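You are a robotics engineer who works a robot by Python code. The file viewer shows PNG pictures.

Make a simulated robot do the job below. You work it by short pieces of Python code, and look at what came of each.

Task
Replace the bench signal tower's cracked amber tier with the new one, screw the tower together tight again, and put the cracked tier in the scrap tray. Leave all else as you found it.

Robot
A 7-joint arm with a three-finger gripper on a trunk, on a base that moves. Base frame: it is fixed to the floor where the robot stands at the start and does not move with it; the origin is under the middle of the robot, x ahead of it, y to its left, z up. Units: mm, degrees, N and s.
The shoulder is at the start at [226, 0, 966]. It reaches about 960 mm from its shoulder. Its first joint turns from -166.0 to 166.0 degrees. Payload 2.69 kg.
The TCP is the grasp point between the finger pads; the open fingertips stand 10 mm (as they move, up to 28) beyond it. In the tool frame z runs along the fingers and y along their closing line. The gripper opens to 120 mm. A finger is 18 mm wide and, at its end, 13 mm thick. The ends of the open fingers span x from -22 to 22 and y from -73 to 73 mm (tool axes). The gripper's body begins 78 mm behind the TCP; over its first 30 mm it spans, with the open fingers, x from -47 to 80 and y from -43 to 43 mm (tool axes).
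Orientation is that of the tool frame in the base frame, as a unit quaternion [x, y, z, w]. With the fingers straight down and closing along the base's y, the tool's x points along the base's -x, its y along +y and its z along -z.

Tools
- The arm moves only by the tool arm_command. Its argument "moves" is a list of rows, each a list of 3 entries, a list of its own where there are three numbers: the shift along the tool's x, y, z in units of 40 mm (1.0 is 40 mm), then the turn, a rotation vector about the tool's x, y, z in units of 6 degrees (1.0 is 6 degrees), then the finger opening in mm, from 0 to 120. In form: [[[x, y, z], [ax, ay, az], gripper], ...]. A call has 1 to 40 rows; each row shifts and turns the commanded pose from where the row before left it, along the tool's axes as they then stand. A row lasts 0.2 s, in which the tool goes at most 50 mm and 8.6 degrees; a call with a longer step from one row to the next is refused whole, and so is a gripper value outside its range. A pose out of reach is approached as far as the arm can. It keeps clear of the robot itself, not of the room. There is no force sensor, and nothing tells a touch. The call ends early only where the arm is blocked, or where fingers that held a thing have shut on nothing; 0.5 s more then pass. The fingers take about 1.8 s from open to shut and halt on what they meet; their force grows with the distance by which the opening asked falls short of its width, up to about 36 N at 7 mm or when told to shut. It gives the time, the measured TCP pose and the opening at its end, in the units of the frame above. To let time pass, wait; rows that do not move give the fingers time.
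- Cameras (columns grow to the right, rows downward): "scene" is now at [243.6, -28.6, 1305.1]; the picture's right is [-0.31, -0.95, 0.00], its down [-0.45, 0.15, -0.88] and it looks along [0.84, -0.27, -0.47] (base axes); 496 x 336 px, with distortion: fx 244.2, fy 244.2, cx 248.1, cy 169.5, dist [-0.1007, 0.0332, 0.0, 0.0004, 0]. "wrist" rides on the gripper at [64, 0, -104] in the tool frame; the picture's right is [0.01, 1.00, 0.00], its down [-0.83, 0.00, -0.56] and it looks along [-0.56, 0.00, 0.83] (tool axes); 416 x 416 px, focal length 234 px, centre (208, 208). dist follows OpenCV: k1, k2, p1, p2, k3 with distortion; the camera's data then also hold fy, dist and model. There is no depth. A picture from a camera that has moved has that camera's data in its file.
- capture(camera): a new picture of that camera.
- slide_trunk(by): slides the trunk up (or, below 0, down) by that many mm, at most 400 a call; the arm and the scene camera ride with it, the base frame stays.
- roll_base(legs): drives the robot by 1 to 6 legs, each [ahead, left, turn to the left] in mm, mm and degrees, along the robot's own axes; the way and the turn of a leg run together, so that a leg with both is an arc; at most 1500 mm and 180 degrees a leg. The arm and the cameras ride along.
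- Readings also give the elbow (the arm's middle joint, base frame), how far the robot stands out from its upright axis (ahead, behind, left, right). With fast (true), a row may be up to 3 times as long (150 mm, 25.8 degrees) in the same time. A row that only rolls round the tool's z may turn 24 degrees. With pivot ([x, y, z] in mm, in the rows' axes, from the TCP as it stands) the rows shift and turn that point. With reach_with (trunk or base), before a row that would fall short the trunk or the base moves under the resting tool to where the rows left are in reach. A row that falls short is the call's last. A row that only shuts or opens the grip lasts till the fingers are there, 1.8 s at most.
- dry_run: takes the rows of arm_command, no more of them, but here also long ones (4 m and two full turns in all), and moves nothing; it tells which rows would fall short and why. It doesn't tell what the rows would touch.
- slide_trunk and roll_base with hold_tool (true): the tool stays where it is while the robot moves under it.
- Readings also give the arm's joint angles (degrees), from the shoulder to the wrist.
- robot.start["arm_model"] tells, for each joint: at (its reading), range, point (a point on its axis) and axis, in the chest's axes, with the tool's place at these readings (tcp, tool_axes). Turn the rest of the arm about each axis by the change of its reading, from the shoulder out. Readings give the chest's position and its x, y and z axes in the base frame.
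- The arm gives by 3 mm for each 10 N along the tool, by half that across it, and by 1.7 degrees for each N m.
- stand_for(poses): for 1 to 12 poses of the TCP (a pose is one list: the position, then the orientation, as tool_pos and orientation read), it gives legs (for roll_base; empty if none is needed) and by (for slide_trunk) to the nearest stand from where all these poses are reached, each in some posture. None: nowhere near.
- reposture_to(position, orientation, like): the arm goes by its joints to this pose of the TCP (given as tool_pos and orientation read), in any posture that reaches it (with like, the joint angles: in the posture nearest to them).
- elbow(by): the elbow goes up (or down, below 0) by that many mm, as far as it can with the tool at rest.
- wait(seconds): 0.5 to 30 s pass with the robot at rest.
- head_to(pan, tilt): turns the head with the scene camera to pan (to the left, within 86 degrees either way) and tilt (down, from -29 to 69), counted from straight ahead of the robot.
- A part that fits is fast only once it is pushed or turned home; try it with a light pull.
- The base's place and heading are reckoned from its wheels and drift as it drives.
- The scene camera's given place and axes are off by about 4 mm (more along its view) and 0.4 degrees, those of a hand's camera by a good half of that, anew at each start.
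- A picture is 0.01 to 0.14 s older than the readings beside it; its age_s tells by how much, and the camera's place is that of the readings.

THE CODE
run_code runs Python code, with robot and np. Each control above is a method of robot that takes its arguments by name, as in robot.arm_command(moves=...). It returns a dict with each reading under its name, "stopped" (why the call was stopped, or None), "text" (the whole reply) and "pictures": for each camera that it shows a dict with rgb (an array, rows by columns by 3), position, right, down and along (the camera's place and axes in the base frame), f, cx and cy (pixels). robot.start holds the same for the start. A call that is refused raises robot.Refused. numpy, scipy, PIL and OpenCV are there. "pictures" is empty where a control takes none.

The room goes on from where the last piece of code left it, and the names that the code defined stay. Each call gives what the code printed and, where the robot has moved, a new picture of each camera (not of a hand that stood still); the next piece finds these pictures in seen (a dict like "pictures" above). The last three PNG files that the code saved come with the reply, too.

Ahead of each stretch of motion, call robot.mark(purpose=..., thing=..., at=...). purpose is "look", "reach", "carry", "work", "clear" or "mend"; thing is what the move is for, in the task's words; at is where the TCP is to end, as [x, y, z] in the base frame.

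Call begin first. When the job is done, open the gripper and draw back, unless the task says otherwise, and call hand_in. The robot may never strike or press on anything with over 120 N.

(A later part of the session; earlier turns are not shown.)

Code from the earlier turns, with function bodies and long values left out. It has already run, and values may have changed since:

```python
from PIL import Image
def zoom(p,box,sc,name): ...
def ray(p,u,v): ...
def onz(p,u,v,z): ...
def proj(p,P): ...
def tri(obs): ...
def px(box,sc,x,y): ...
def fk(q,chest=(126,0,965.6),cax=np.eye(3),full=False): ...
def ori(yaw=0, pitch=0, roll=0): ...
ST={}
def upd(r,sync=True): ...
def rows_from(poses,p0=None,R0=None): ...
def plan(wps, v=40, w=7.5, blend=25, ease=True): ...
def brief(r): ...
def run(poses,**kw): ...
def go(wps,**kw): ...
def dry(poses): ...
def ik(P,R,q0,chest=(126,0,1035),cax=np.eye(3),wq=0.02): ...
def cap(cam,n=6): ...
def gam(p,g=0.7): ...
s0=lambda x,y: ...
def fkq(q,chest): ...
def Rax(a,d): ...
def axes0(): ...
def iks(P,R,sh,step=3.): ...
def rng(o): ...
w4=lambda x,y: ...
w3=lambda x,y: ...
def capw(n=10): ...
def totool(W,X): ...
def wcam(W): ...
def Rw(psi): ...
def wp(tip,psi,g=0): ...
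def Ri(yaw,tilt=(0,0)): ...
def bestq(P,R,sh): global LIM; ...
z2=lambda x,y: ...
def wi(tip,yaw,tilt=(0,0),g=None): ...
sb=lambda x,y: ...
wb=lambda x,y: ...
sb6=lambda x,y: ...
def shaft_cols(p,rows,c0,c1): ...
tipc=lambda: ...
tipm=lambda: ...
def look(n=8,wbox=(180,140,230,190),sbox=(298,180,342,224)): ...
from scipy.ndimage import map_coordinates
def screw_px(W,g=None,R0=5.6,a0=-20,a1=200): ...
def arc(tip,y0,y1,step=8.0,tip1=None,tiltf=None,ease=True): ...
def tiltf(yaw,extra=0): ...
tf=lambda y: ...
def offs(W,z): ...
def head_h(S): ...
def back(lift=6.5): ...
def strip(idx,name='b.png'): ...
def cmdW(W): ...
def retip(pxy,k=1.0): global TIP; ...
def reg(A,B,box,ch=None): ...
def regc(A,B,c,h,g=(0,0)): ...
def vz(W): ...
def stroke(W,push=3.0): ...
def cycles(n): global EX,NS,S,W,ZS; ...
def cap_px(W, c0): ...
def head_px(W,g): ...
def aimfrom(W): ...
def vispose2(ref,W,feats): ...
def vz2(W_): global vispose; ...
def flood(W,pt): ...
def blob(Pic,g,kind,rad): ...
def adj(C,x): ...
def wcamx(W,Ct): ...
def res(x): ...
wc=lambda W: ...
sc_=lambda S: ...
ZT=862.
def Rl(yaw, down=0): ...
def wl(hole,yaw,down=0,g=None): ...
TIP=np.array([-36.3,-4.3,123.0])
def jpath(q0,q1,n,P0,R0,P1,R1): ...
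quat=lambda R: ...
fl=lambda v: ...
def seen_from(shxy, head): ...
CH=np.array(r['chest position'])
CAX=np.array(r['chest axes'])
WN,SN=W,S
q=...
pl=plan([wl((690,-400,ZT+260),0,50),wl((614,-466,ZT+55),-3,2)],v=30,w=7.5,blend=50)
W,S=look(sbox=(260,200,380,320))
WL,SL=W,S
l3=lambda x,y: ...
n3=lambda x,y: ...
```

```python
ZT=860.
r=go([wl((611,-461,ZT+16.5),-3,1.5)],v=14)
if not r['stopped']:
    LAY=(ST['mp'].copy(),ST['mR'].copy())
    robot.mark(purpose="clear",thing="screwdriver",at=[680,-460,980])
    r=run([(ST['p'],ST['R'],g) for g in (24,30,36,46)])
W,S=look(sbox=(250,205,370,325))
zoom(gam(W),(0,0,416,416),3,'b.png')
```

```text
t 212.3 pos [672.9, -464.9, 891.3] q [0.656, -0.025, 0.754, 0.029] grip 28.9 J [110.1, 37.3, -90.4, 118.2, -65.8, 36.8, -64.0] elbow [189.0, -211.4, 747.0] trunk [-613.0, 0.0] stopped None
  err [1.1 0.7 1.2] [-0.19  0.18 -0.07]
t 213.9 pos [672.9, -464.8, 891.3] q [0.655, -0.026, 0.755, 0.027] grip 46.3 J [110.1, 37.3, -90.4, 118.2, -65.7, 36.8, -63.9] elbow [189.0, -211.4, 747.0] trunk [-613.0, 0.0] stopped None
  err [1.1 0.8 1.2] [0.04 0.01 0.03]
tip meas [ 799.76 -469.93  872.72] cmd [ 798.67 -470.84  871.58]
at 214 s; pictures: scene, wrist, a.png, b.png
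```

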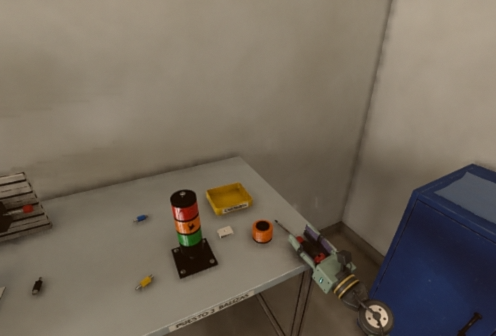

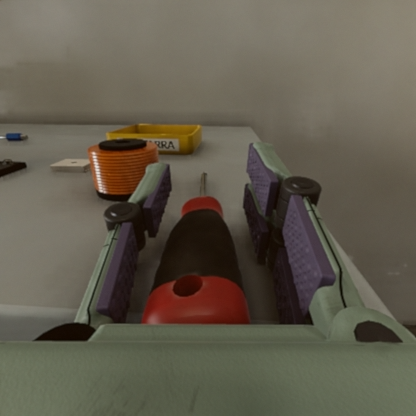

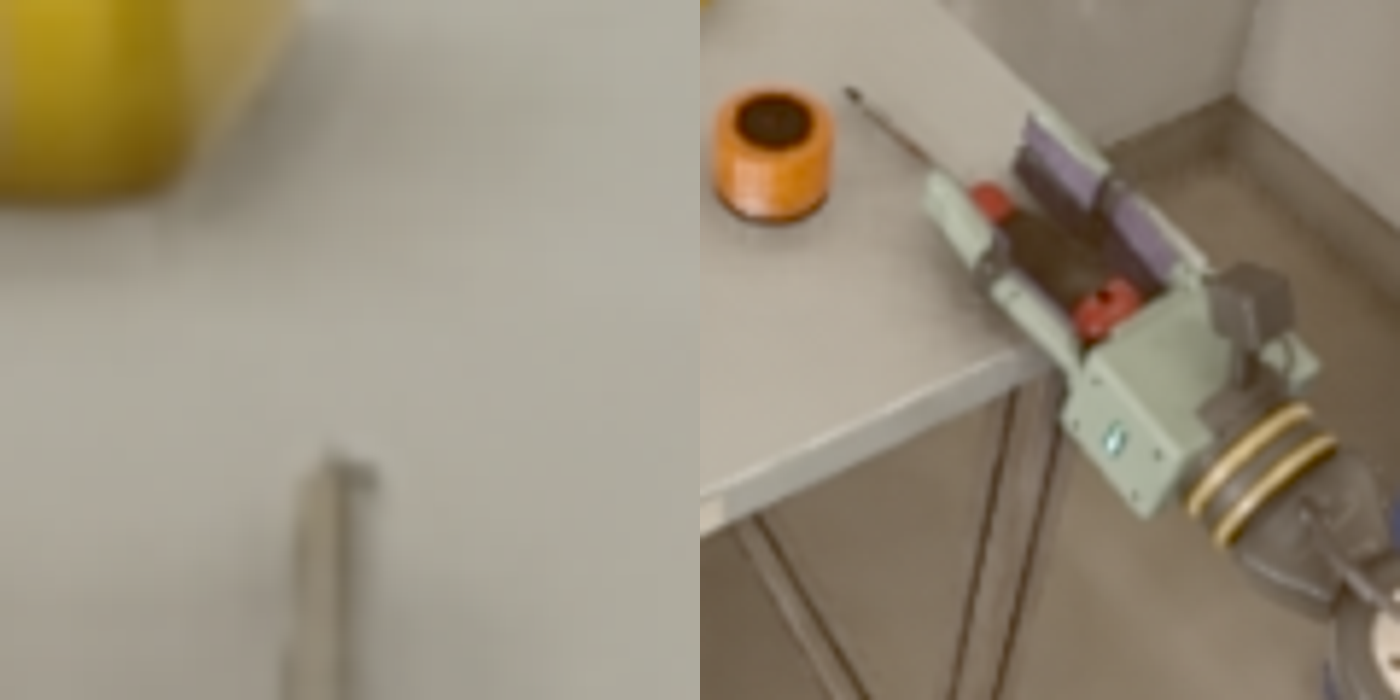

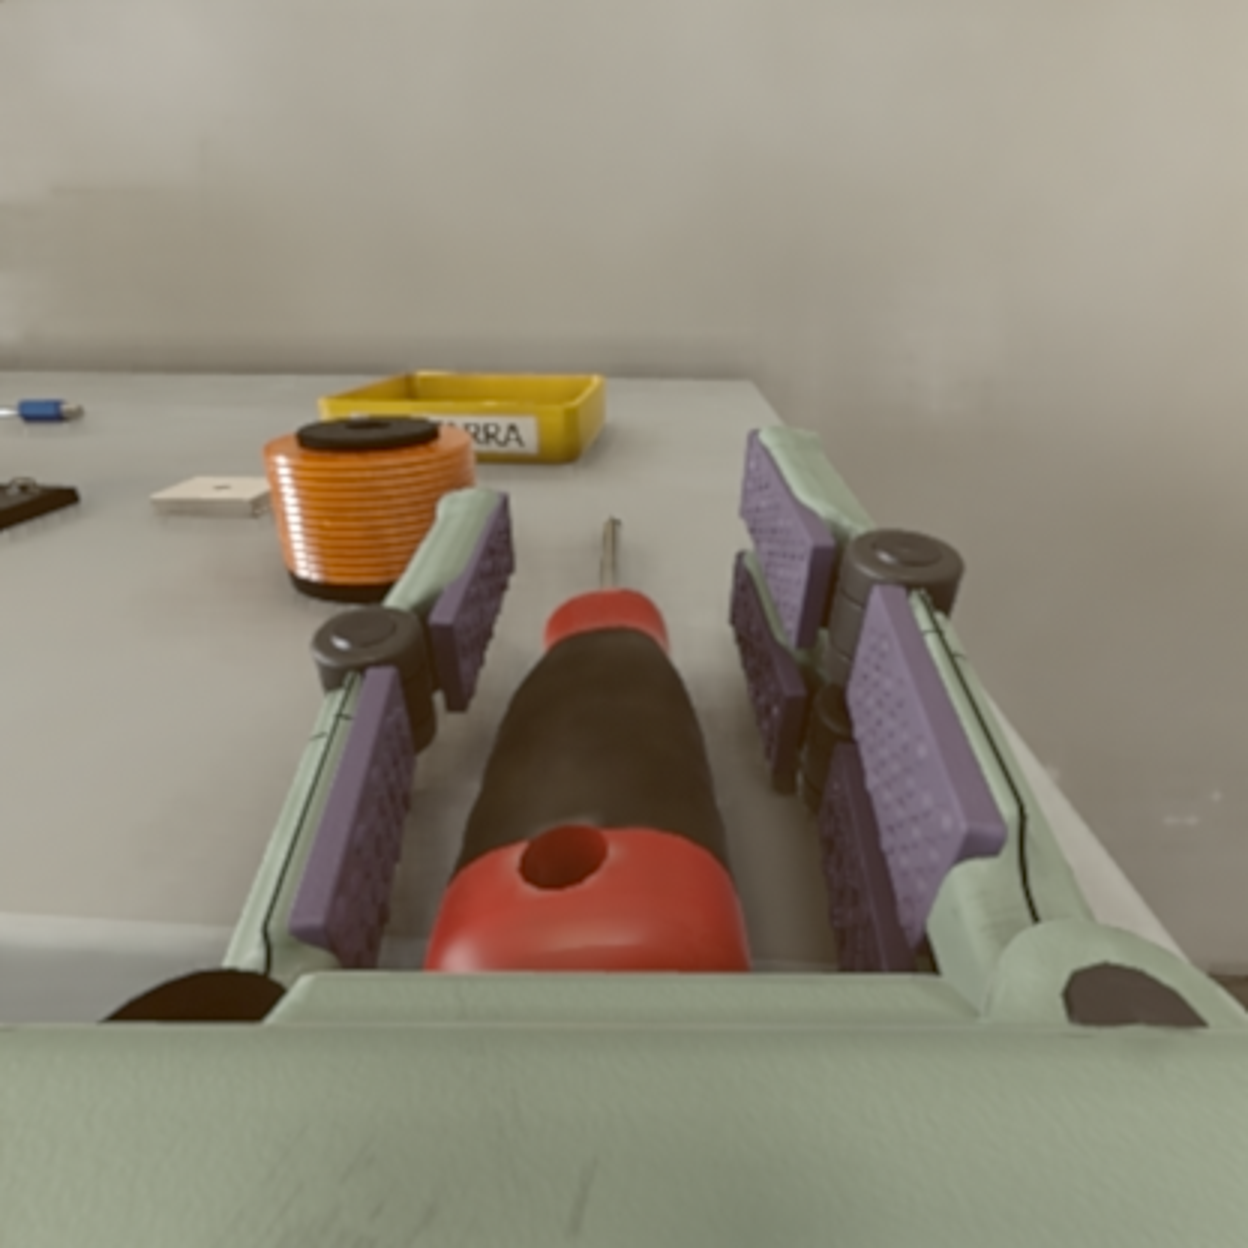

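```python
WREL=W
TW=np.array([812.3,-202.5])
YT=-112
robot.mark(purpose="reach",thing="the tower's red tier with cap and screw",at=[812,-202,1048])
P0=ST['p'];R0=ST['R']
pl=plan([(P0+[-8,0,14],R0,56),(P0+[-8,0,70],R0,66),((745,-380,1090),ori(-160,-25),85),((*TW,1112),ori(YT),88)],v=34,w=7.8,blend=30)
d=dry(pl)
print([np.round(x[0]) for x in pl[-8:]])
if 'every row' in d['text']:
    r=run(pl)
    W,S=look(sbox=(130,150,260,280))
    zoom(gam(W),(0,0,416,416),3,'b.png')
```

```text
every row is in reach
[array([ 750., -367., 1091.]), array([ 759., -343., 1095.]), array([ 769., -317., 1098.]), array([ 778., -292., 1101.]), array([ 788., -266., 1104.]), array([ 798., -241., 1107.]), array([ 807., -215., 1110.]), array([ 812., -202., 1112.])]
t 218.4 pos [813.0, -202.9, 1112.2] q [0.829, 0.559, 0.0, 0.002] grip 87.0 J [30.6, 120.1, -71.9, 87.6, -59.5, 106.8, -39.4] elbow [499.8, -338.4, 1226.2] trunk [-613.0, 0.0] stopped None
  err [ 0.7 -0.4  0.2] [-0.19 -0.13 -0.02]
tip meas [ 795.68 -235.35  989.27] cmd [ 794.71 -234.55  989.  ]
at 218 s; pictures: scene, wrist, a.png, b.png
```

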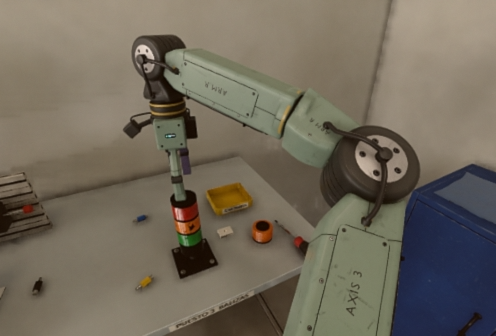

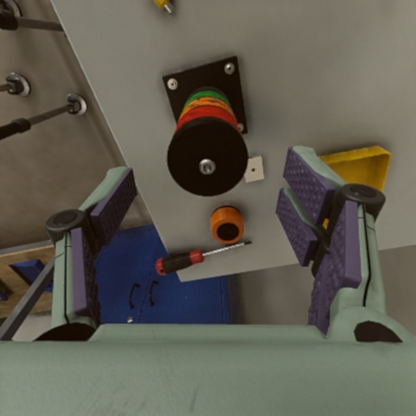

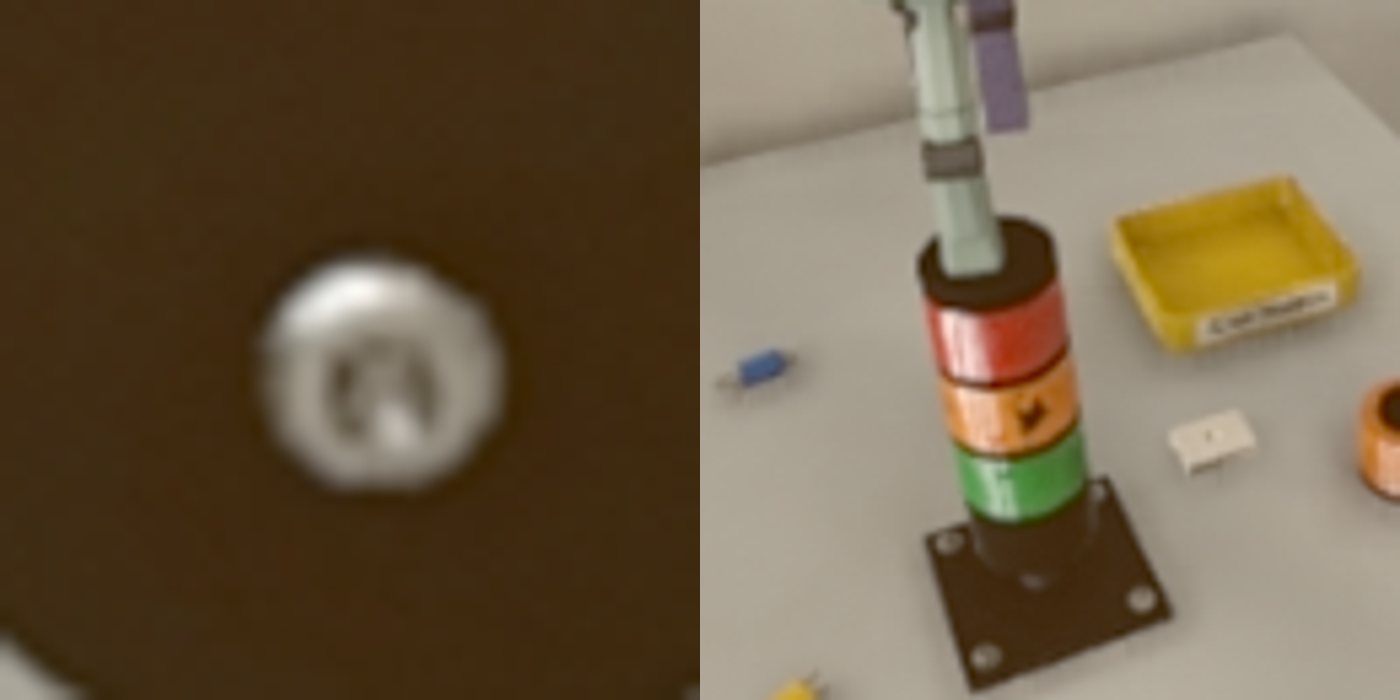

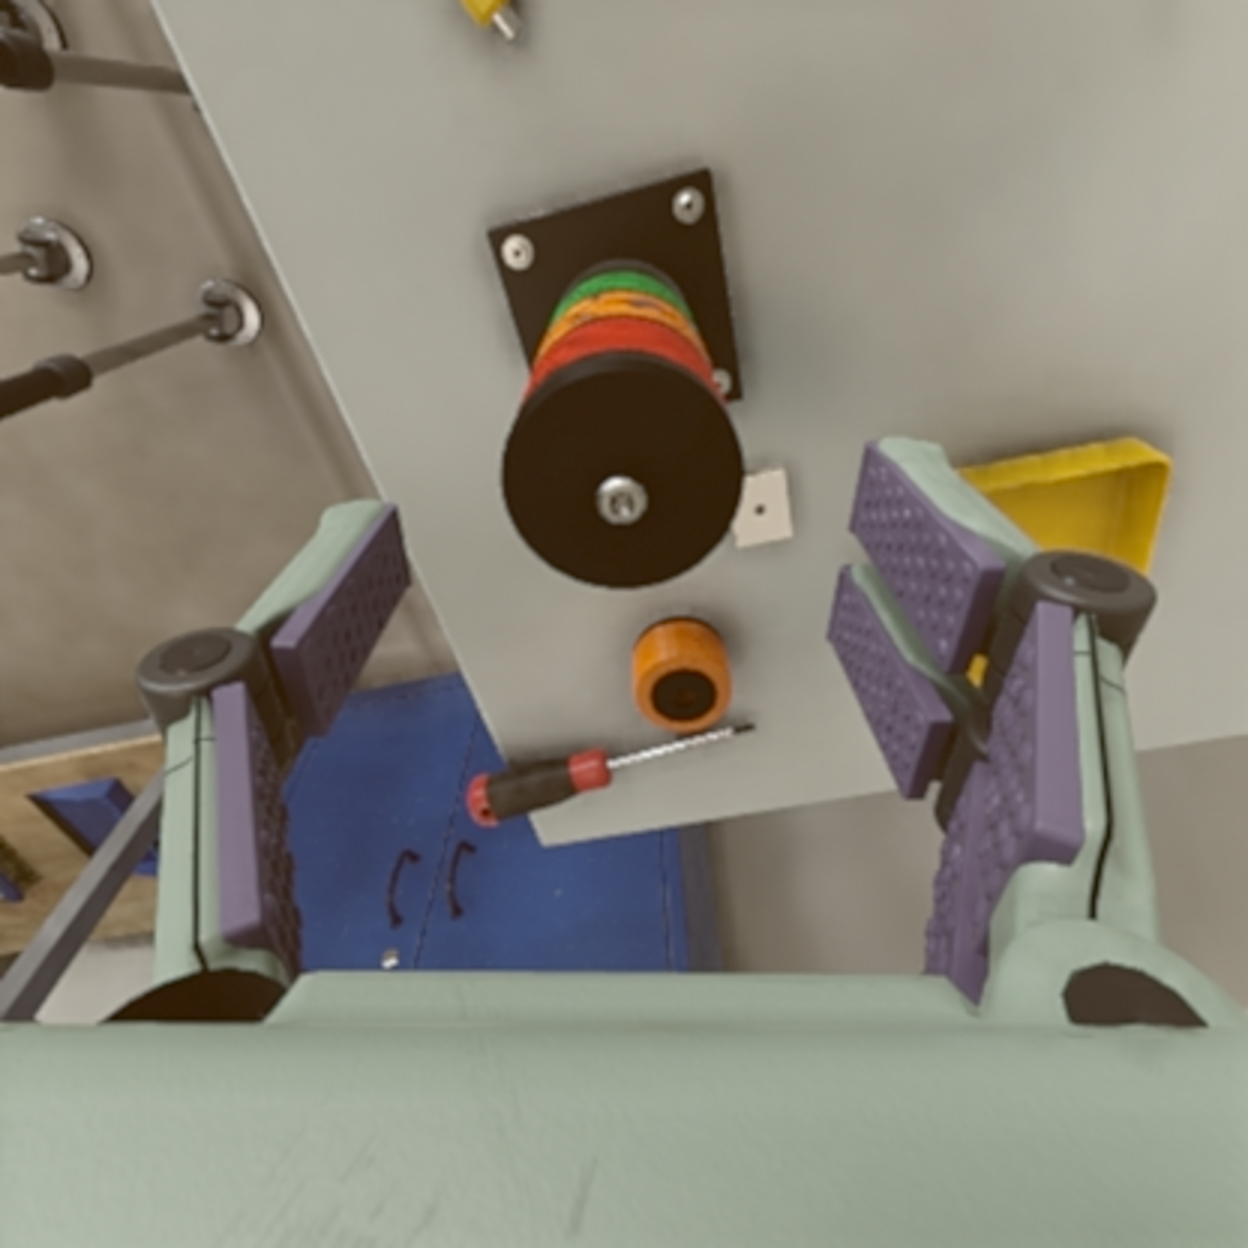

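```python
WT,STW=W,S
t3=lambda x,y:(wc(WT),*px((0,0),3,x,y))
print('screw',tri([t3(622,502),n3(659,217),(sc_(SL),182.5,195)]))
def circ(pts):
    pts=np.array(pts)[:,:2];A=np.c_[2*pts,np.ones(len(pts))];so=np.linalg.lstsq(A,(pts**2).sum(1),rcond=None)[0]
    return so[:2],np.sqrt(so[2]+so[0]**2+so[1]**2)
for z in (1055,1058,1061): print(z,circ([onz(*t3(x,y),z) for x,y in[(503,480),(744,480),(622,588),(538,556),(708,556)]]))
c=[onz(*t3(x,y),866) for x,y in[(487,233),(709,169),(743,398)]];print(c,(c[0]+c[2])/2)
print('new',tri([t3(683,694),l3(363,556)]))
Sx=sc_(SL);u=(Sx['position'][:2]-TW);u/=np.linalg.norm(u)
zs=np.arange(915,1066,2.);pp=proj(Sx,np.c_[np.tile(TW+28.5*u,(len(zs),1)),zs])
cols=np.stack([map_coordinates(SL['avg'][...,k],[pp[:,1],pp[:,0]],order=1) for k in range(3)],1)
print([(int(z),*map(int,c)) for z,c in zip(zs,cols)])
```

```text
screw (array([ 811.78, -203.63, 1065.77]), [array([-0.2, -2.3]), array([-1.2,  0.8]), array([ 0. , -0.6])])
1055 (array([ 811.44, -205.77]), np.float64(29.294991428906915))
1058 (array([ 811.9, -204.6]), np.float64(28.7489995570407))
1061 (array([ 812.36, -203.43]), np.float64(28.203007685165613))
[array([ 770.53, -148.73,  866.  ]), array([ 867.76, -162.13,  866.  ]), array([ 854.27, -258.81,  866.  ])] [ 812.4  -203.77  866.  ]
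new (array([ 772.67, -398.22,  901.72]), [array([0.2, 0.3]), array([-0.5,  0.4])])
[(915, 23, 12, 2), (917, 23, 12, 2), (919, 23, 12, 2), (921, 23, 12, 3), (923, 23, 12, 3), (925, 23, 12, 3), (927, 23, 12, 2), (929, 22, 12, 1), (931, 19, 12, 0), (933, 18, 17, 0), (935, 19, 25, 0), (937, 25, 43, 9), (939, 30, 58, 16), (941, 32, 70, 20), (943, 31, 75, 20), (945, 29, 78, 19), (947, 29, 79, 19), (949, 29, 79, 19), (951, 29, 79, 19), (953, 29, 79, 19), (955, 29, 79, 19), (957, 28, 77, 18), (959, 27, 77, 18), (961, 28, 78, 19), (963, 30, 80, 21), (965, 32, 81, 22), (967, 34, 78, 23), (969, 34, 68, 18), (971, 32, 53, 10), (973, 33, 33, 3), (975, 48, 28, 1), (977, 84, 43, 6), (979, 117, 61, 17), (981, 143, 75, 25), (983, 151, 75, 21), (985, 150, 72, 16), (987, 148, 69, 13), (989, 144, 67, 11), (991, 143, 66, 11), (993, 143, 67, 12), (995, 139, 64, 9), (997, 136, 61, 7), (999, 134, 58, 5), (1001, 135, 58, 4), (1003, 139, 61, 5), (1005, 145, 66, 9), (1007, 149, 72, 18), (1009, 138, 67, 18), (1011, 114, 50, 12), (1013, 77, 19, 2), (1015, 70, 10, 0), (1017, 81, 12, 2), (1019, 108, 24, 10), (1021, 123, 26, 12), (1023, 129, 25, 10), (1025, 128, 20, 5), (1027, 127, 18, 4), (1029, 127, 18, 3), (1031, 129, 19, 4), (1033, 130, 20, 5), (1035, 130, 20, 5), (1037, 130, 20, 6), (1039, 132, 22, 8), (1041, 134, 25, 10), (1043, 136, 27, 12), (1045, 135, 29, 14), (1047, 129, 30, 16), (1049, 110, 27, 13), (1051, 82, 18, 7), (1053, 50, 7, 0), (1055, 32, 6, 0), (1057, 26, 9, 1), (1059, 25, 12, 3), (1061, 26, 14, 5), (1063, 25, 12, 4), (1065, 24, 11, 3)]
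at 218 s; pictures: none, as the robot has not moved
```

```python
TW=np.array([812.2,-203.7])
b=ST['mp']-ST['p']
r=go([((*(TW-0.6*b[:2]),1047.5),None,68)],v=25)
W,S=look(sbox=(130,150,260,280));WG0=W
r=run([(ST['p'],ST['R'],52)])
W,S=look(wbox=(128,110,288,270),sbox=(130,150,260,280));WG1=W
GP=ST['p'].copy()
robot.mark(purpose="carry",thing="red tier with cap and screw, off the rod to the bench",at=[905,-75,897])
r=go([(GP+[0,0,9],None,None)],v=5,ease=False)
W,S=look(wbox=(128,110,288,270),sbox=(130,150,260,280))
```

```text
t 219.7 pos [811.9, -202.7, 1047.7] q [0.829, 0.559, -0.001, 0.002] grip 67.6 J [32.6, 115.5, -75.0, 95.8, -63.0, 101.0, -36.7] elbow [495.5, -353.8, 1196.1] trunk [-613.0, 0.0] stopped None
  err [0.1 0.8 0.2] [-0.25 -0.03 -0.02]
tip meas [ 794.38 -235.29  924.83] cmd [ 794.19 -235.51  924.5 ]
t 220.7 pos [811.9, -202.7, 1047.9] q [0.829, 0.559, 0.0, 0.002] grip 55.8 J [32.6, 115.5, -75.0, 95.7, -62.9, 101.0, -36.7] elbow [495.5, -353.8, 1196.1] trunk [-613.0, 0.0] stopped None
  err [0.1 0.8 0.4] [-0.19 -0.13 -0.02]
tip meas [ 794.58 -235.15  924.97] cmd [ 794.19 -235.51  924.5 ]
t 221.6 pos [811.9, -201.9, 1056.3] q [0.829, 0.559, 0.0, 0.002] grip 55.8 J [32.4, 116.1, -74.5, 94.8, -62.4, 101.8, -37.0] elbow [496.3, -353.2, 1202.2] trunk [-613.0, 0.0] stopped None
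  err [ 0.1  1.6 -0.2] [-0.19 -0.13 -0.02]
tip meas [ 794.58 -234.35  933.37] cmd [ 794.19 -235.51  933.5 ]
at 222 s; pictures: scene, wrist, a.png
```

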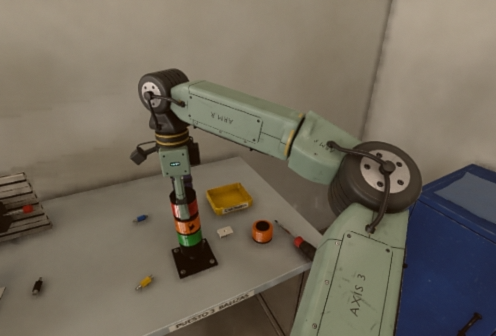

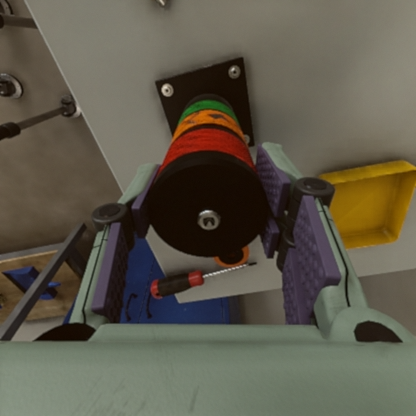

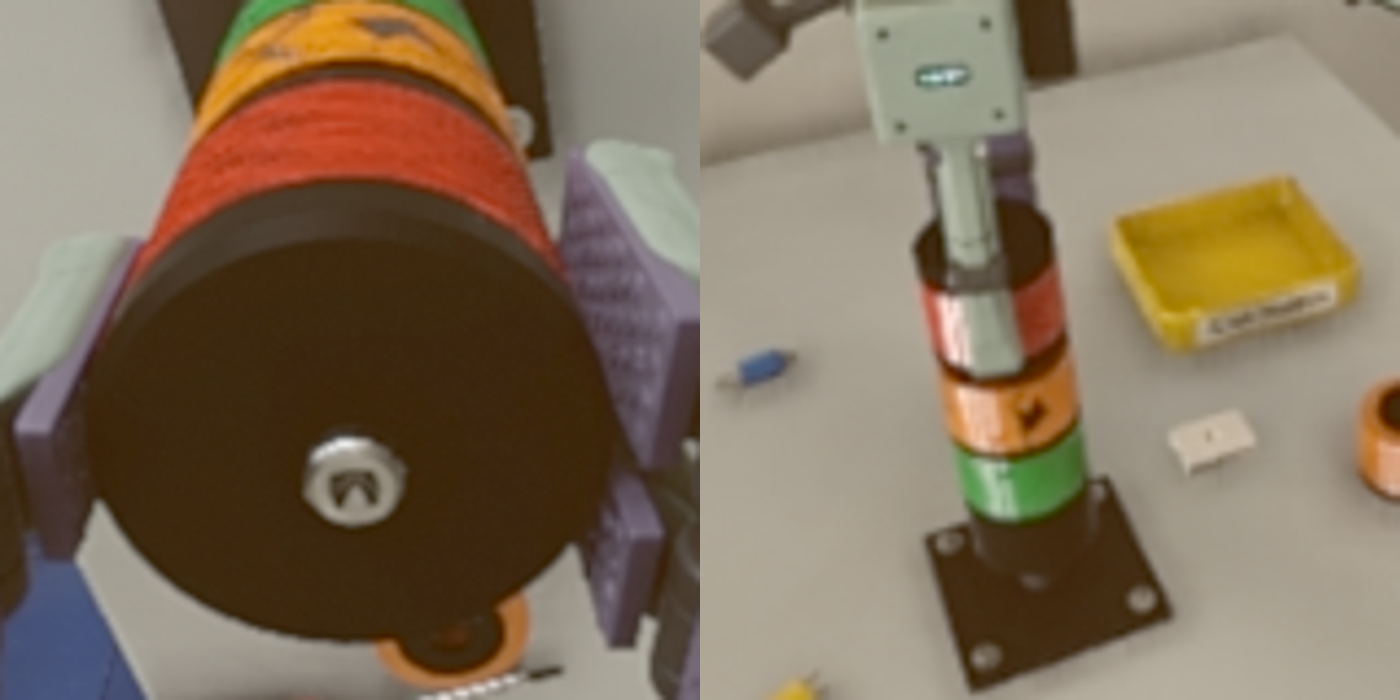

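```python
WG2=capw(16)
im=Image.new('RGB',(1440,960))
for k,W_ in enumerate((WG0,WG1,WG2)):
    im.paste(Image.fromarray(gam(W_,0.6)).crop((128,110,288,270)).resize((480,480),Image.BICUBIC),(480*k,0))
    im.paste(Image.fromarray(gam(W_,0.8)).crop((188,204,228,244)).resize((480,480),Image.BICUBIC),(480*k,480))
im.save('a.png')
print(regc(WG1,WG2,(207,152),10),regc(WG0,WG1,(207,152),10))
```

```text
[0.03 0.03] [-1.6   0.05]
at 222 s; pictures: a.png
```

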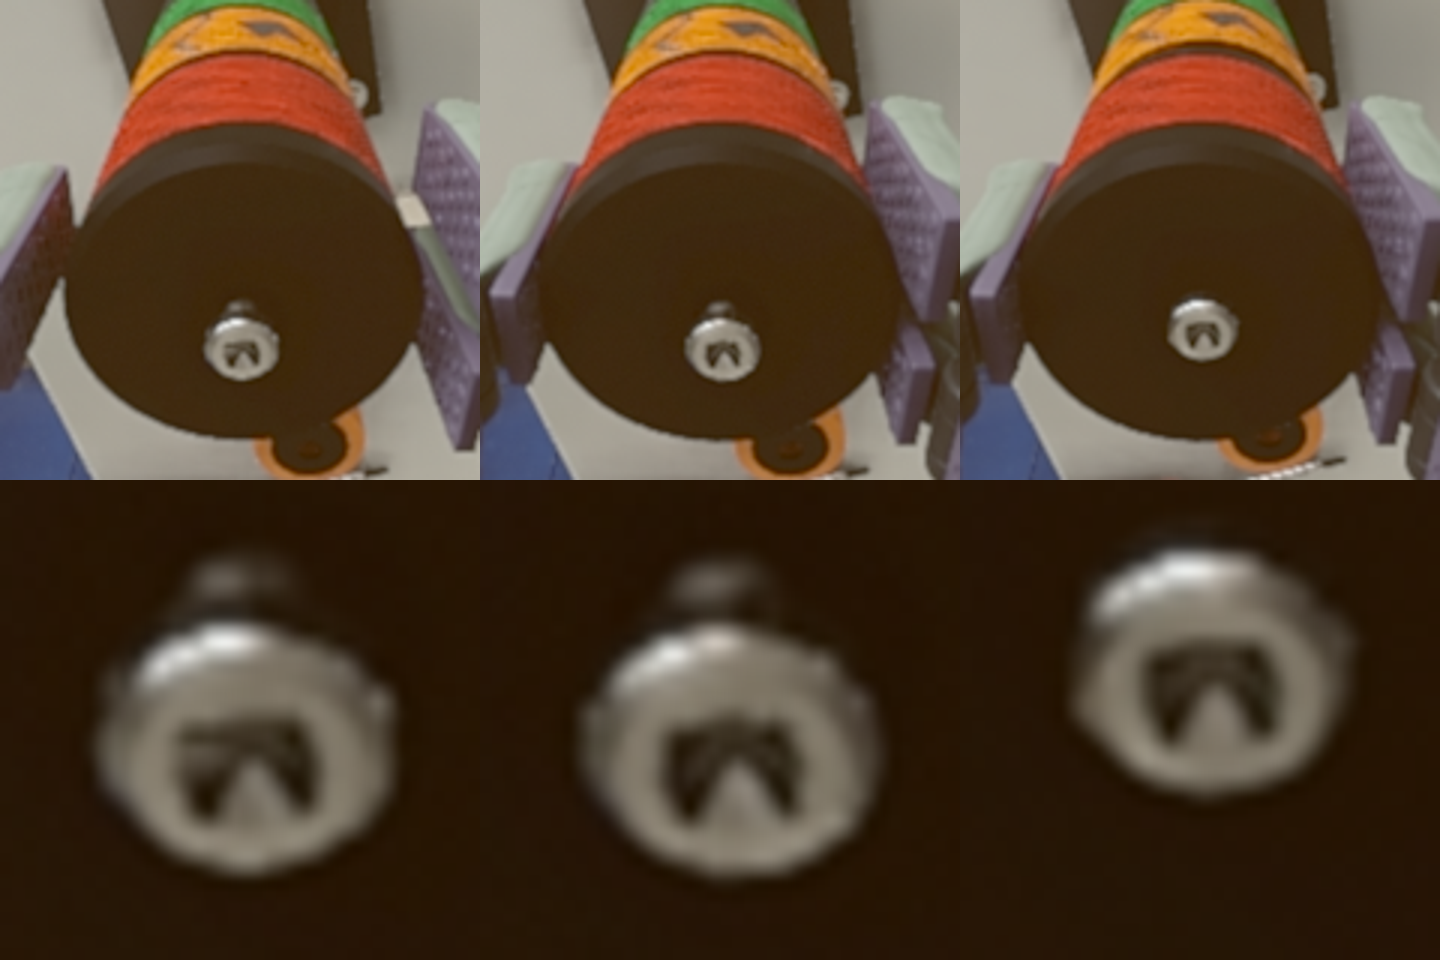

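```python
RP=np.array([905,-75.])
pl=plan([(GP+[0,-0.5,52],None,None)],v=16)
sv=(ST['p'],ST['R']);ST['p']=pl[-1][0]
pl+=plan([(GP+[3,4,66],None,None),((*(RP+[-15,-20]),1105),None,None),((*RP,1040),None,None),((*RP,912),None,None)],v=38,blend=18)
ST['p']=pl[-1][0]
pl+=plan([((*RP,897),None,None)],v=8)
ST['p'],ST['R']=sv
print([np.round(x[0]) for x in pl])
r=run(pl)
W,S=look(wbox=(128,110,288,270),sbox=(110,160,240,290));WG3=W
print(regc(WG2,WG3,(207,152),10))
```

```text
[array([ 812., -204., 1064.]), array([ 812., -204., 1078.]), array([ 812., -204., 1092.]), array([ 812., -204., 1100.]), array([ 818., -195., 1110.]), array([ 839., -166., 1111.]), array([ 861., -135., 1108.]), array([ 883., -104., 1105.]), array([ 896.,  -87., 1080.]), array([ 903.,  -77., 1044.]), array([ 905.,  -75., 1007.]), array([905., -75., 969.]), array([905., -75., 931.]), array([905., -75., 912.]), array([905., -75., 908.]), array([905., -75., 901.]), array([905., -75., 897.])]
t 225.3 pos [904.2, -75.4, 898.8] q [0.829, 0.559, 0.0, 0.0] grip 55.8 J [9.3, 104.4, -89.9, 90.5, -75.6, 90.0, -24.7] elbow [619.2, -297.8, 1123.3] trunk [-613.0, 0.0] stopped None
  err [-0.8 -0.4  1.8] [-0.    0.   -0.02]
tip meas [ 886.61 -107.44  775.8 ] cmd [ 887.41 -107.05  774.  ]
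[ 0.59 -0.31]
at 225 s; pictures: scene, wrist, a.png
```

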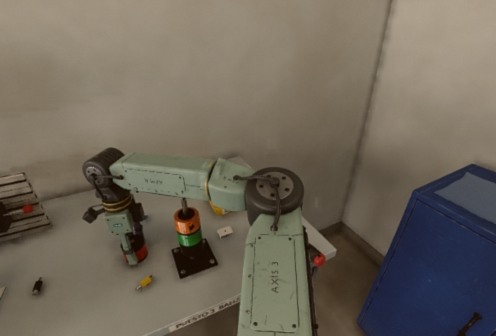

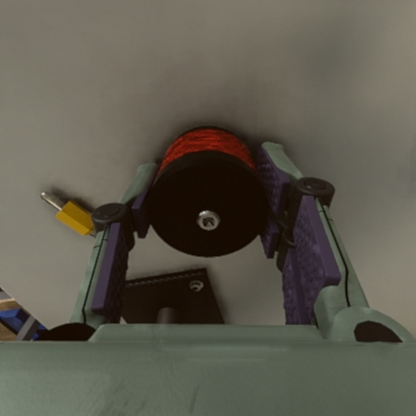

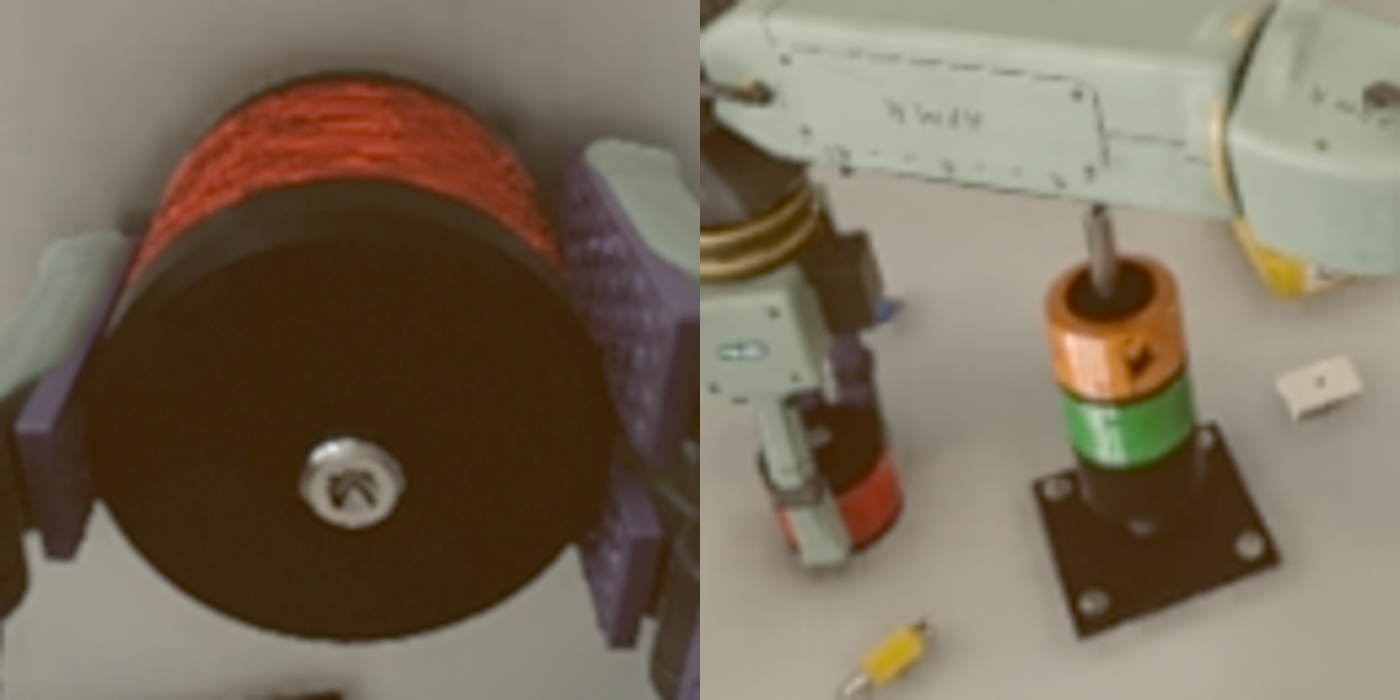

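```python
REDP=(ST['p'].copy(),ST['mp'].copy())
robot.mark(purpose="clear",thing="red tier with cap and screw",at=[905,-75,1000])
r=run([(ST['p'],ST['R'],76)]);WG4=capw()
robot.mark(purpose="reach",thing="cracked amber tier",at=[812,-204,1003])
r=go([((*RP,985),None,80),((880,-110,1078),None,None),((*TW,1088),None,None)],v=38,blend=30)
W,S=look(wbox=(168,120,248,200),sbox=(140,170,230,260));WR0,SR0=W,S
zoom(gam(W),(0,0,416,416),2,'b.png')
```

```text
t 226.1 pos [904.4, -75.5, 898.7] q [0.829, 0.559, 0.0, 0.0] grip 75.6 J [9.3, 104.4, -89.9, 90.5, -75.6, 90.0, -24.7] elbow [619.2, -297.8, 1123.3] trunk [-613.0, 0.0] stopped None
  err [-0.6 -0.5  1.7] [-0.    0.   -0.02]
t 228.5 pos [811.6, -205.9, 1087.3] q [0.83, 0.558, 0.001, -0.002] grip 80.3 J [30.9, 115.4, -70.3, 90.9, -62.9, 107.1, -37.3] elbow [501.3, -350.2, 1200.2] trunk [-613.0, 0.0] stopped None
  err [-0.6 -2.2 -0.7] [ 0.25  0.03 -0.17]
tip meas [ 793.85 -237.35  964.17] cmd [ 794.61 -235.75  965.  ]
at 229 s; pictures: scene, wrist, a.png, b.png
```

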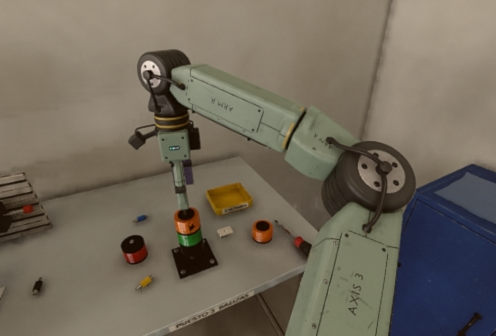

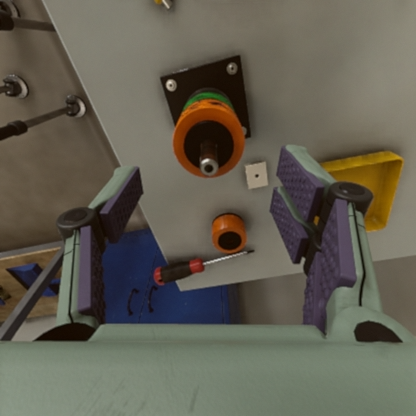

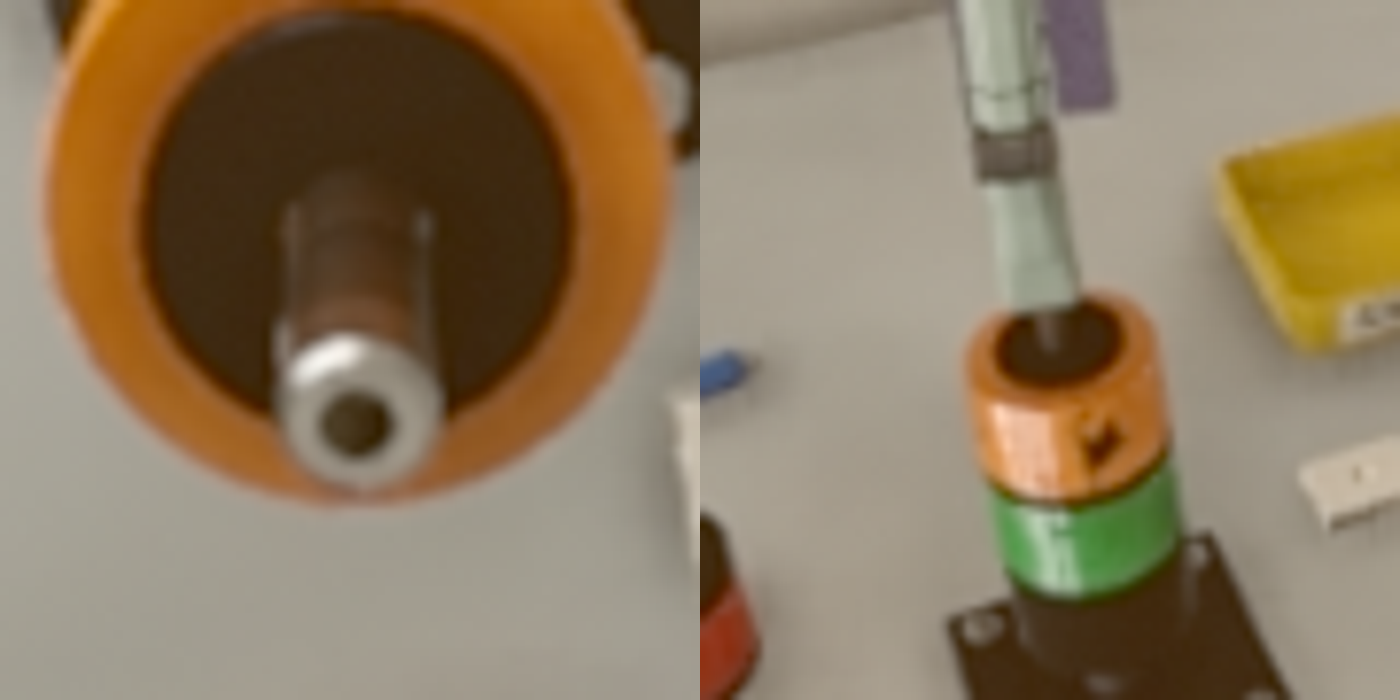

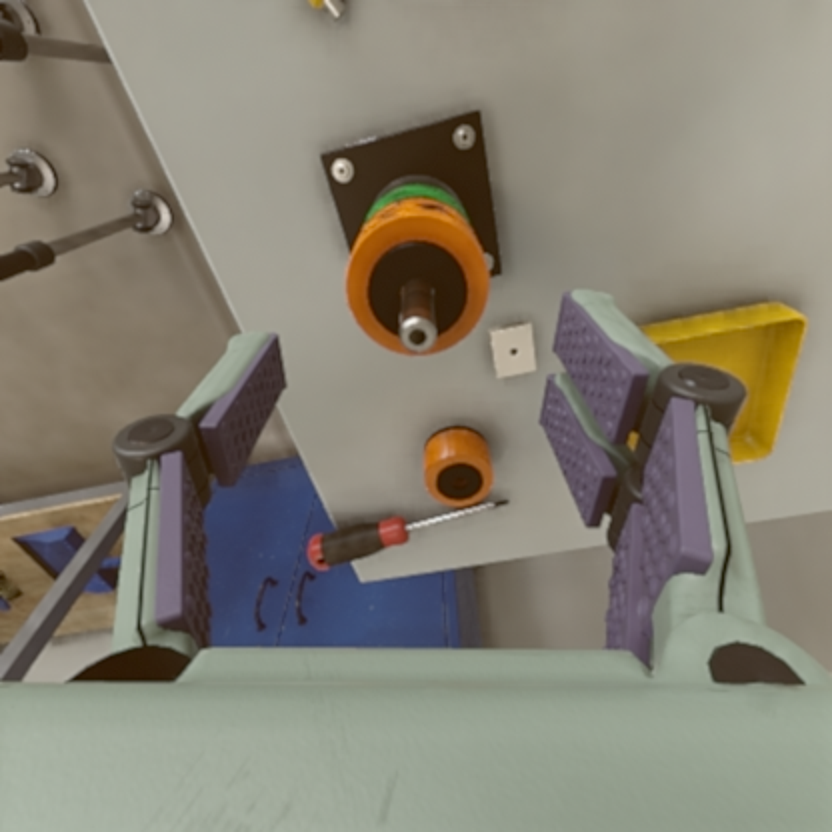

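```python
for z in (1047,1050,1053): print(z,onz(wc(WR0),*px((168,120),8.75,357,423),z))
print('boss',onz(wc(WR0),*px((168,120),8.75,359,230),1013))
r=go([((*(TW+[0.2,0.8]),1003),None,68)],v=28)
WA0=capw()
r=run([(ST['p'],ST['R'],52)]);WA1=capw()
GA=ST['mp'].copy()
CP=np.array([935,-265.])
robot.mark(purpose="carry",thing="cracked amber tier, off the rod to the bench",at=[935,-265,893])
pl=plan([((*(TW+[0.1,0.4]),1092),None,None)],v=18)
sv=(ST['p'],ST['R']);ST['p']=pl[-1][0]
pl+=plan([((*(TW+[4,-2]),1106),None,None),((*(CP+[-22,11]),1098),None,None),((*CP,1040),None,None),((*CP,908),None,None)],v=38,blend=18)
ST['p']=pl[-1][0]
pl+=plan([((*CP,893),None,None)],v=8)
ST['p'],ST['R']=sv
r=run(pl)
W,S=look(wbox=(128,110,288,270),sbox=(140,150,270,280));WA2=W
```

```text
1047 [ 811.37 -206.33 1047.  ]
1050 [ 811.86 -205.1  1050.  ]
1053 [ 812.36 -203.86 1053.  ]
boss [ 812.79 -203.22 1013.  ]
t 229.9 pos [811.7, -203.2, 1001.3] q [0.829, 0.559, 0.0, 0.0] grip 69.5 J [32.6, 109.3, -75.8, 99.9, -68.2, 100.0, -34.3] elbow [500.9, -370.8, 1163.3] trunk [-613.0, 0.0] stopped None
  err [-0.7 -0.3 -1.7] [-0.    0.   -0.02]
t 230.9 pos [811.7, -203.2, 1001.2] q [0.829, 0.559, 0.0, 0.0] grip 56.3 J [32.6, 109.3, -75.8, 99.9, -68.2, 99.9, -34.4] elbow [500.9, -370.8, 1163.3] trunk [-613.0, 0.0] stopped None
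  err [-0.7 -0.3 -1.8] [-0.    0.   -0.02]
t 235.0 pos [936.8, -265.6, 893.2] q [0.829, 0.559, -0.001, 0.0] grip 56.3 J [18.1, 99.8, -88.9, 73.1, -80.9, 94.0, -50.6] elbow [581.4, -339.6, 1098.0] trunk [-613.0, 0.0] stopped None
  err [ 1.8 -0.6  0.2] [-0.06  0.1  -0.02]
tip meas [ 919.   -297.78  770.27] cmd [ 917.41 -297.05  770.  ]
at 235 s; pictures: scene, wrist, a.png
```

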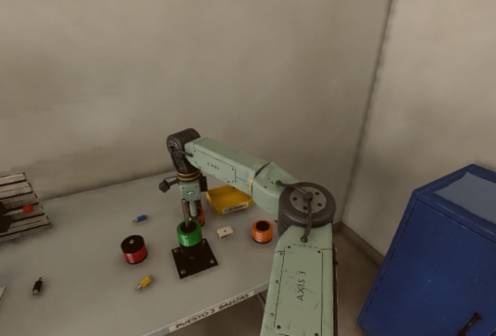

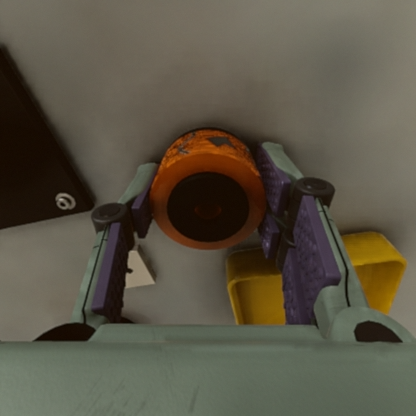

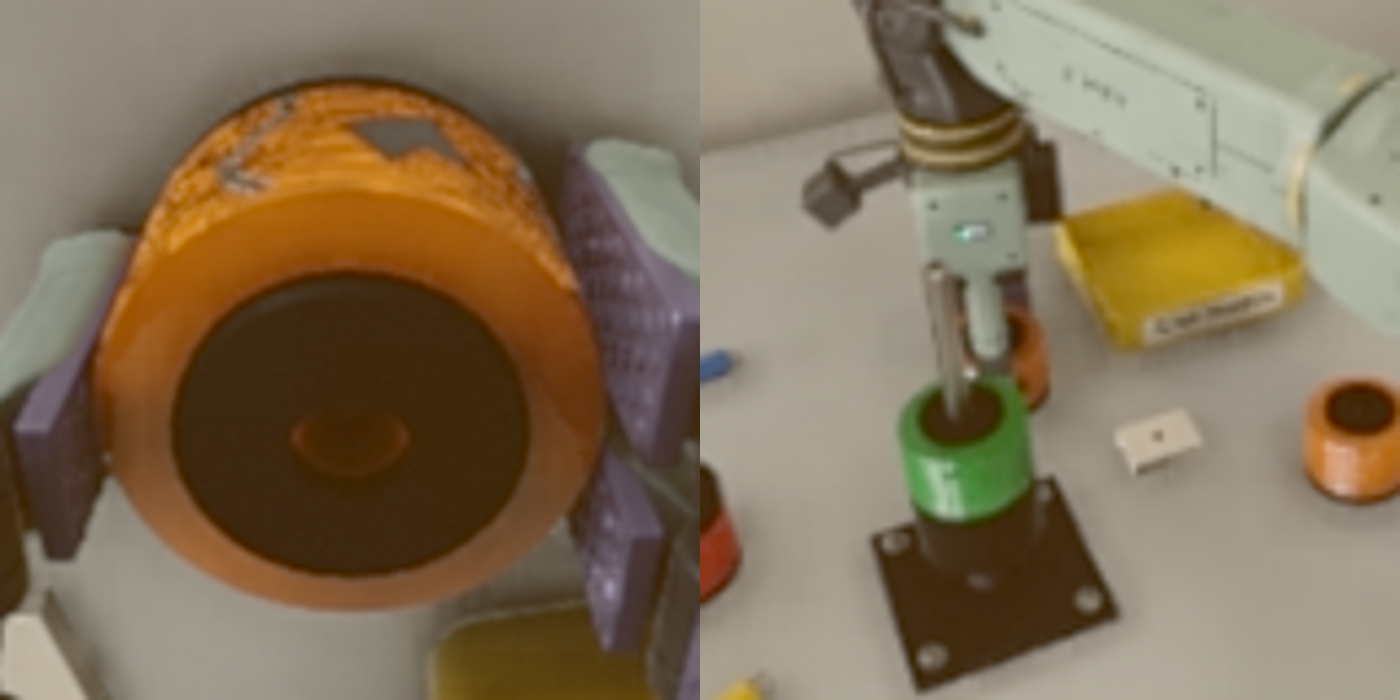

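```python
r=run([(ST['p']+[0,0,-1.5],ST['R'],52),(ST['p']+[0,0,-1.5],ST['R'],74)])
CRP=(ST['p'].copy(),ST['mp'].copy());WA3=capw()
NP_=np.array([773.2,-398.5])
robot.mark(purpose="reach",thing="new amber tier",at=[773,-398,892])
r=go([((*CP,955),None,80),((*NP_,950),None,None)],v=38,blend=18)
W,S=look(wbox=(158,110,258,210),sbox=(200,160,330,290));WB0=W
print(onz(wc(W),*blob(W,proj(wc(W),[*NP_,902])[0],'darkr',32),902))
```

```text
t 235.9 pos [937.3, -265.6, 891.5] q [0.83, 0.558, -0.001, 0.0] grip 73.3 J [18.0, 99.7, -89.0, 73.0, -81.0, 93.9, -50.5] elbow [585.3, -338.2, 1097.6] trunk [-613.0, 0.0] stopped None
  err [ 2.3 -0.6  0. ] [-0.06  0.09 -0.17]
t 238.1 pos [771.6, -398.3, 946.8] q [0.829, 0.559, 0.0, 0.001] grip 80.1 J [48.4, 103.0, -80.9, 91.9, -76.5, 98.3, -60.4] elbow [412.3, -409.9, 1123.0] trunk [-613.0, 0.0] stopped None
  err [-1.6  0.2 -3.2] [-0.1  -0.06 -0.02]
tip meas [ 754.14 -430.55  823.83] cmd [ 755.61 -430.55  827.  ]
[ 773.   -398.18  902.  ]
at 238 s; pictures: scene, wrist, a.png
```

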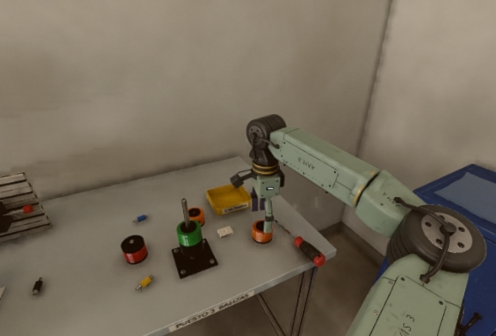

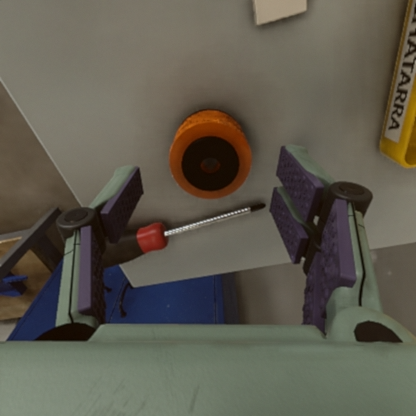

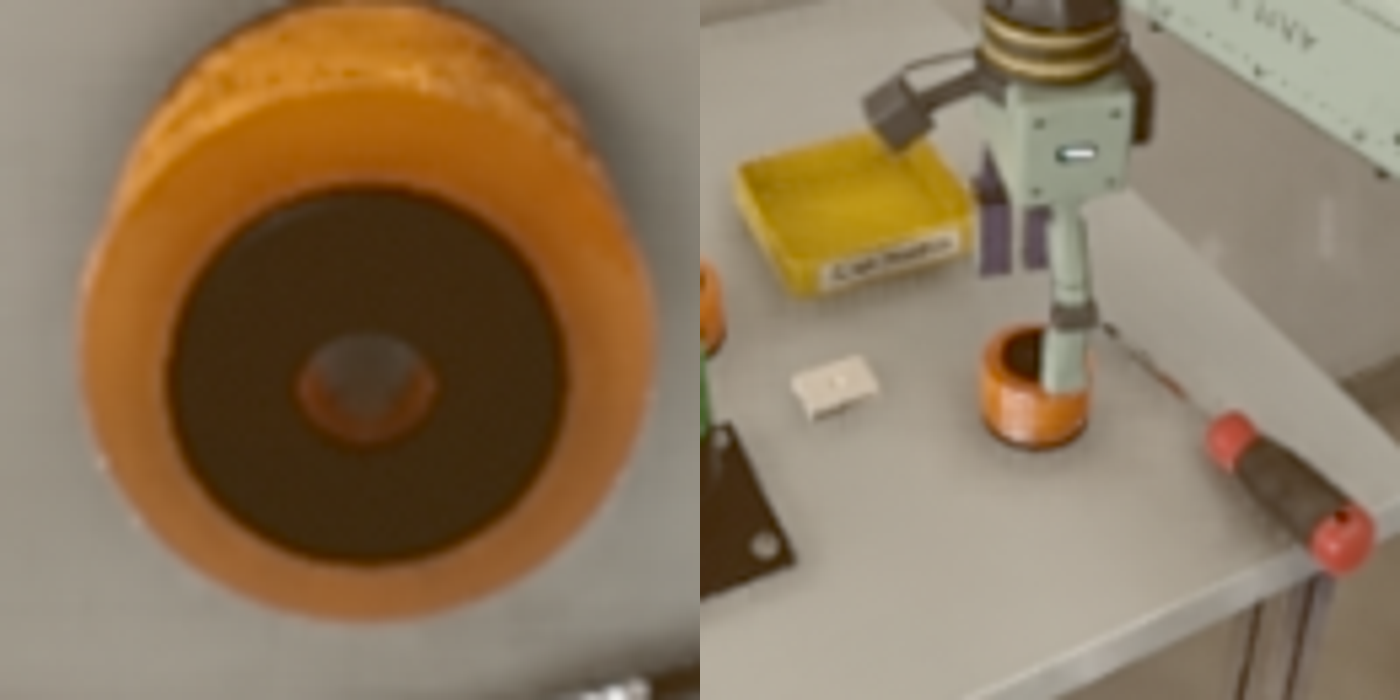

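```python
r=go([((773.7,-398.3,893.5),None,68)],v=25)
r=run([(ST['p'],ST['R'],52)]);WB1=capw();GB=ST['mp'].copy()
robot.mark(purpose="carry",thing="new amber tier onto the tower's rod",at=[812,-204,1002])
r=go([((773.7,-398.3,940),None,None),((788,-330,1085),None,None),((802,-255,1100),None,None),((*TW,1094),None,None)],v=36,blend=25)
W,S=look(wbox=(128,100,288,260),sbox=(140,160,230,250));WB2=W
def boss(W): return blob(W,(208,207),'darkr',47)
print('boss px old',boss(WA2),'new',boss(WB1),boss(WB2),'old grip pose',GA)
```

```text
t 239.3 pos [773.6, -399.1, 893.1] q [0.829, 0.559, -0.001, 0.0] grip 67.6 J [48.5, 99.2, -85.1, 93.9, -80.4, 94.3, -59.7] elbow [412.7, -418.3, 1094.5] trunk [-613.0, 0.0] stopped None
  err [-0.1 -0.8 -0.4] [-0.06  0.1  -0.02]
t 240.4 pos [773.5, -399.0, 893.0] q [0.829, 0.559, -0.001, 0.001] grip 57.3 J [48.5, 99.2, -85.1, 94.0, -80.4, 94.3, -59.7] elbow [412.7, -418.3, 1094.5] trunk [-613.0, 0.0] stopped None
  err [-0.2 -0.7 -0.5] [-0.16  0.03 -0.02]
t 243.1 pos [813.0, -203.4, 1095.2] q [0.829, 0.559, -0.001, 0.0] grip 57.3 J [31.1, 118.3, -72.2, 90.0, -60.5, 105.6, -38.4] elbow [501.6, -343.9, 1218.0] trunk [-613.0, 0.0] stopped None
  err [0.8 0.3 1.2] [-0.06  0.1  -0.02]
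tip meas [ 795.2  -235.58  972.27] cmd [ 794.61 -235.75  971.  ]
boss px old [209.76 206.9 ] new [211.63 209.28] [210.08 207.54] old grip pose [ 811.7 -203.2 1001.2]
at 243 s; pictures: scene, wrist, a.png
```

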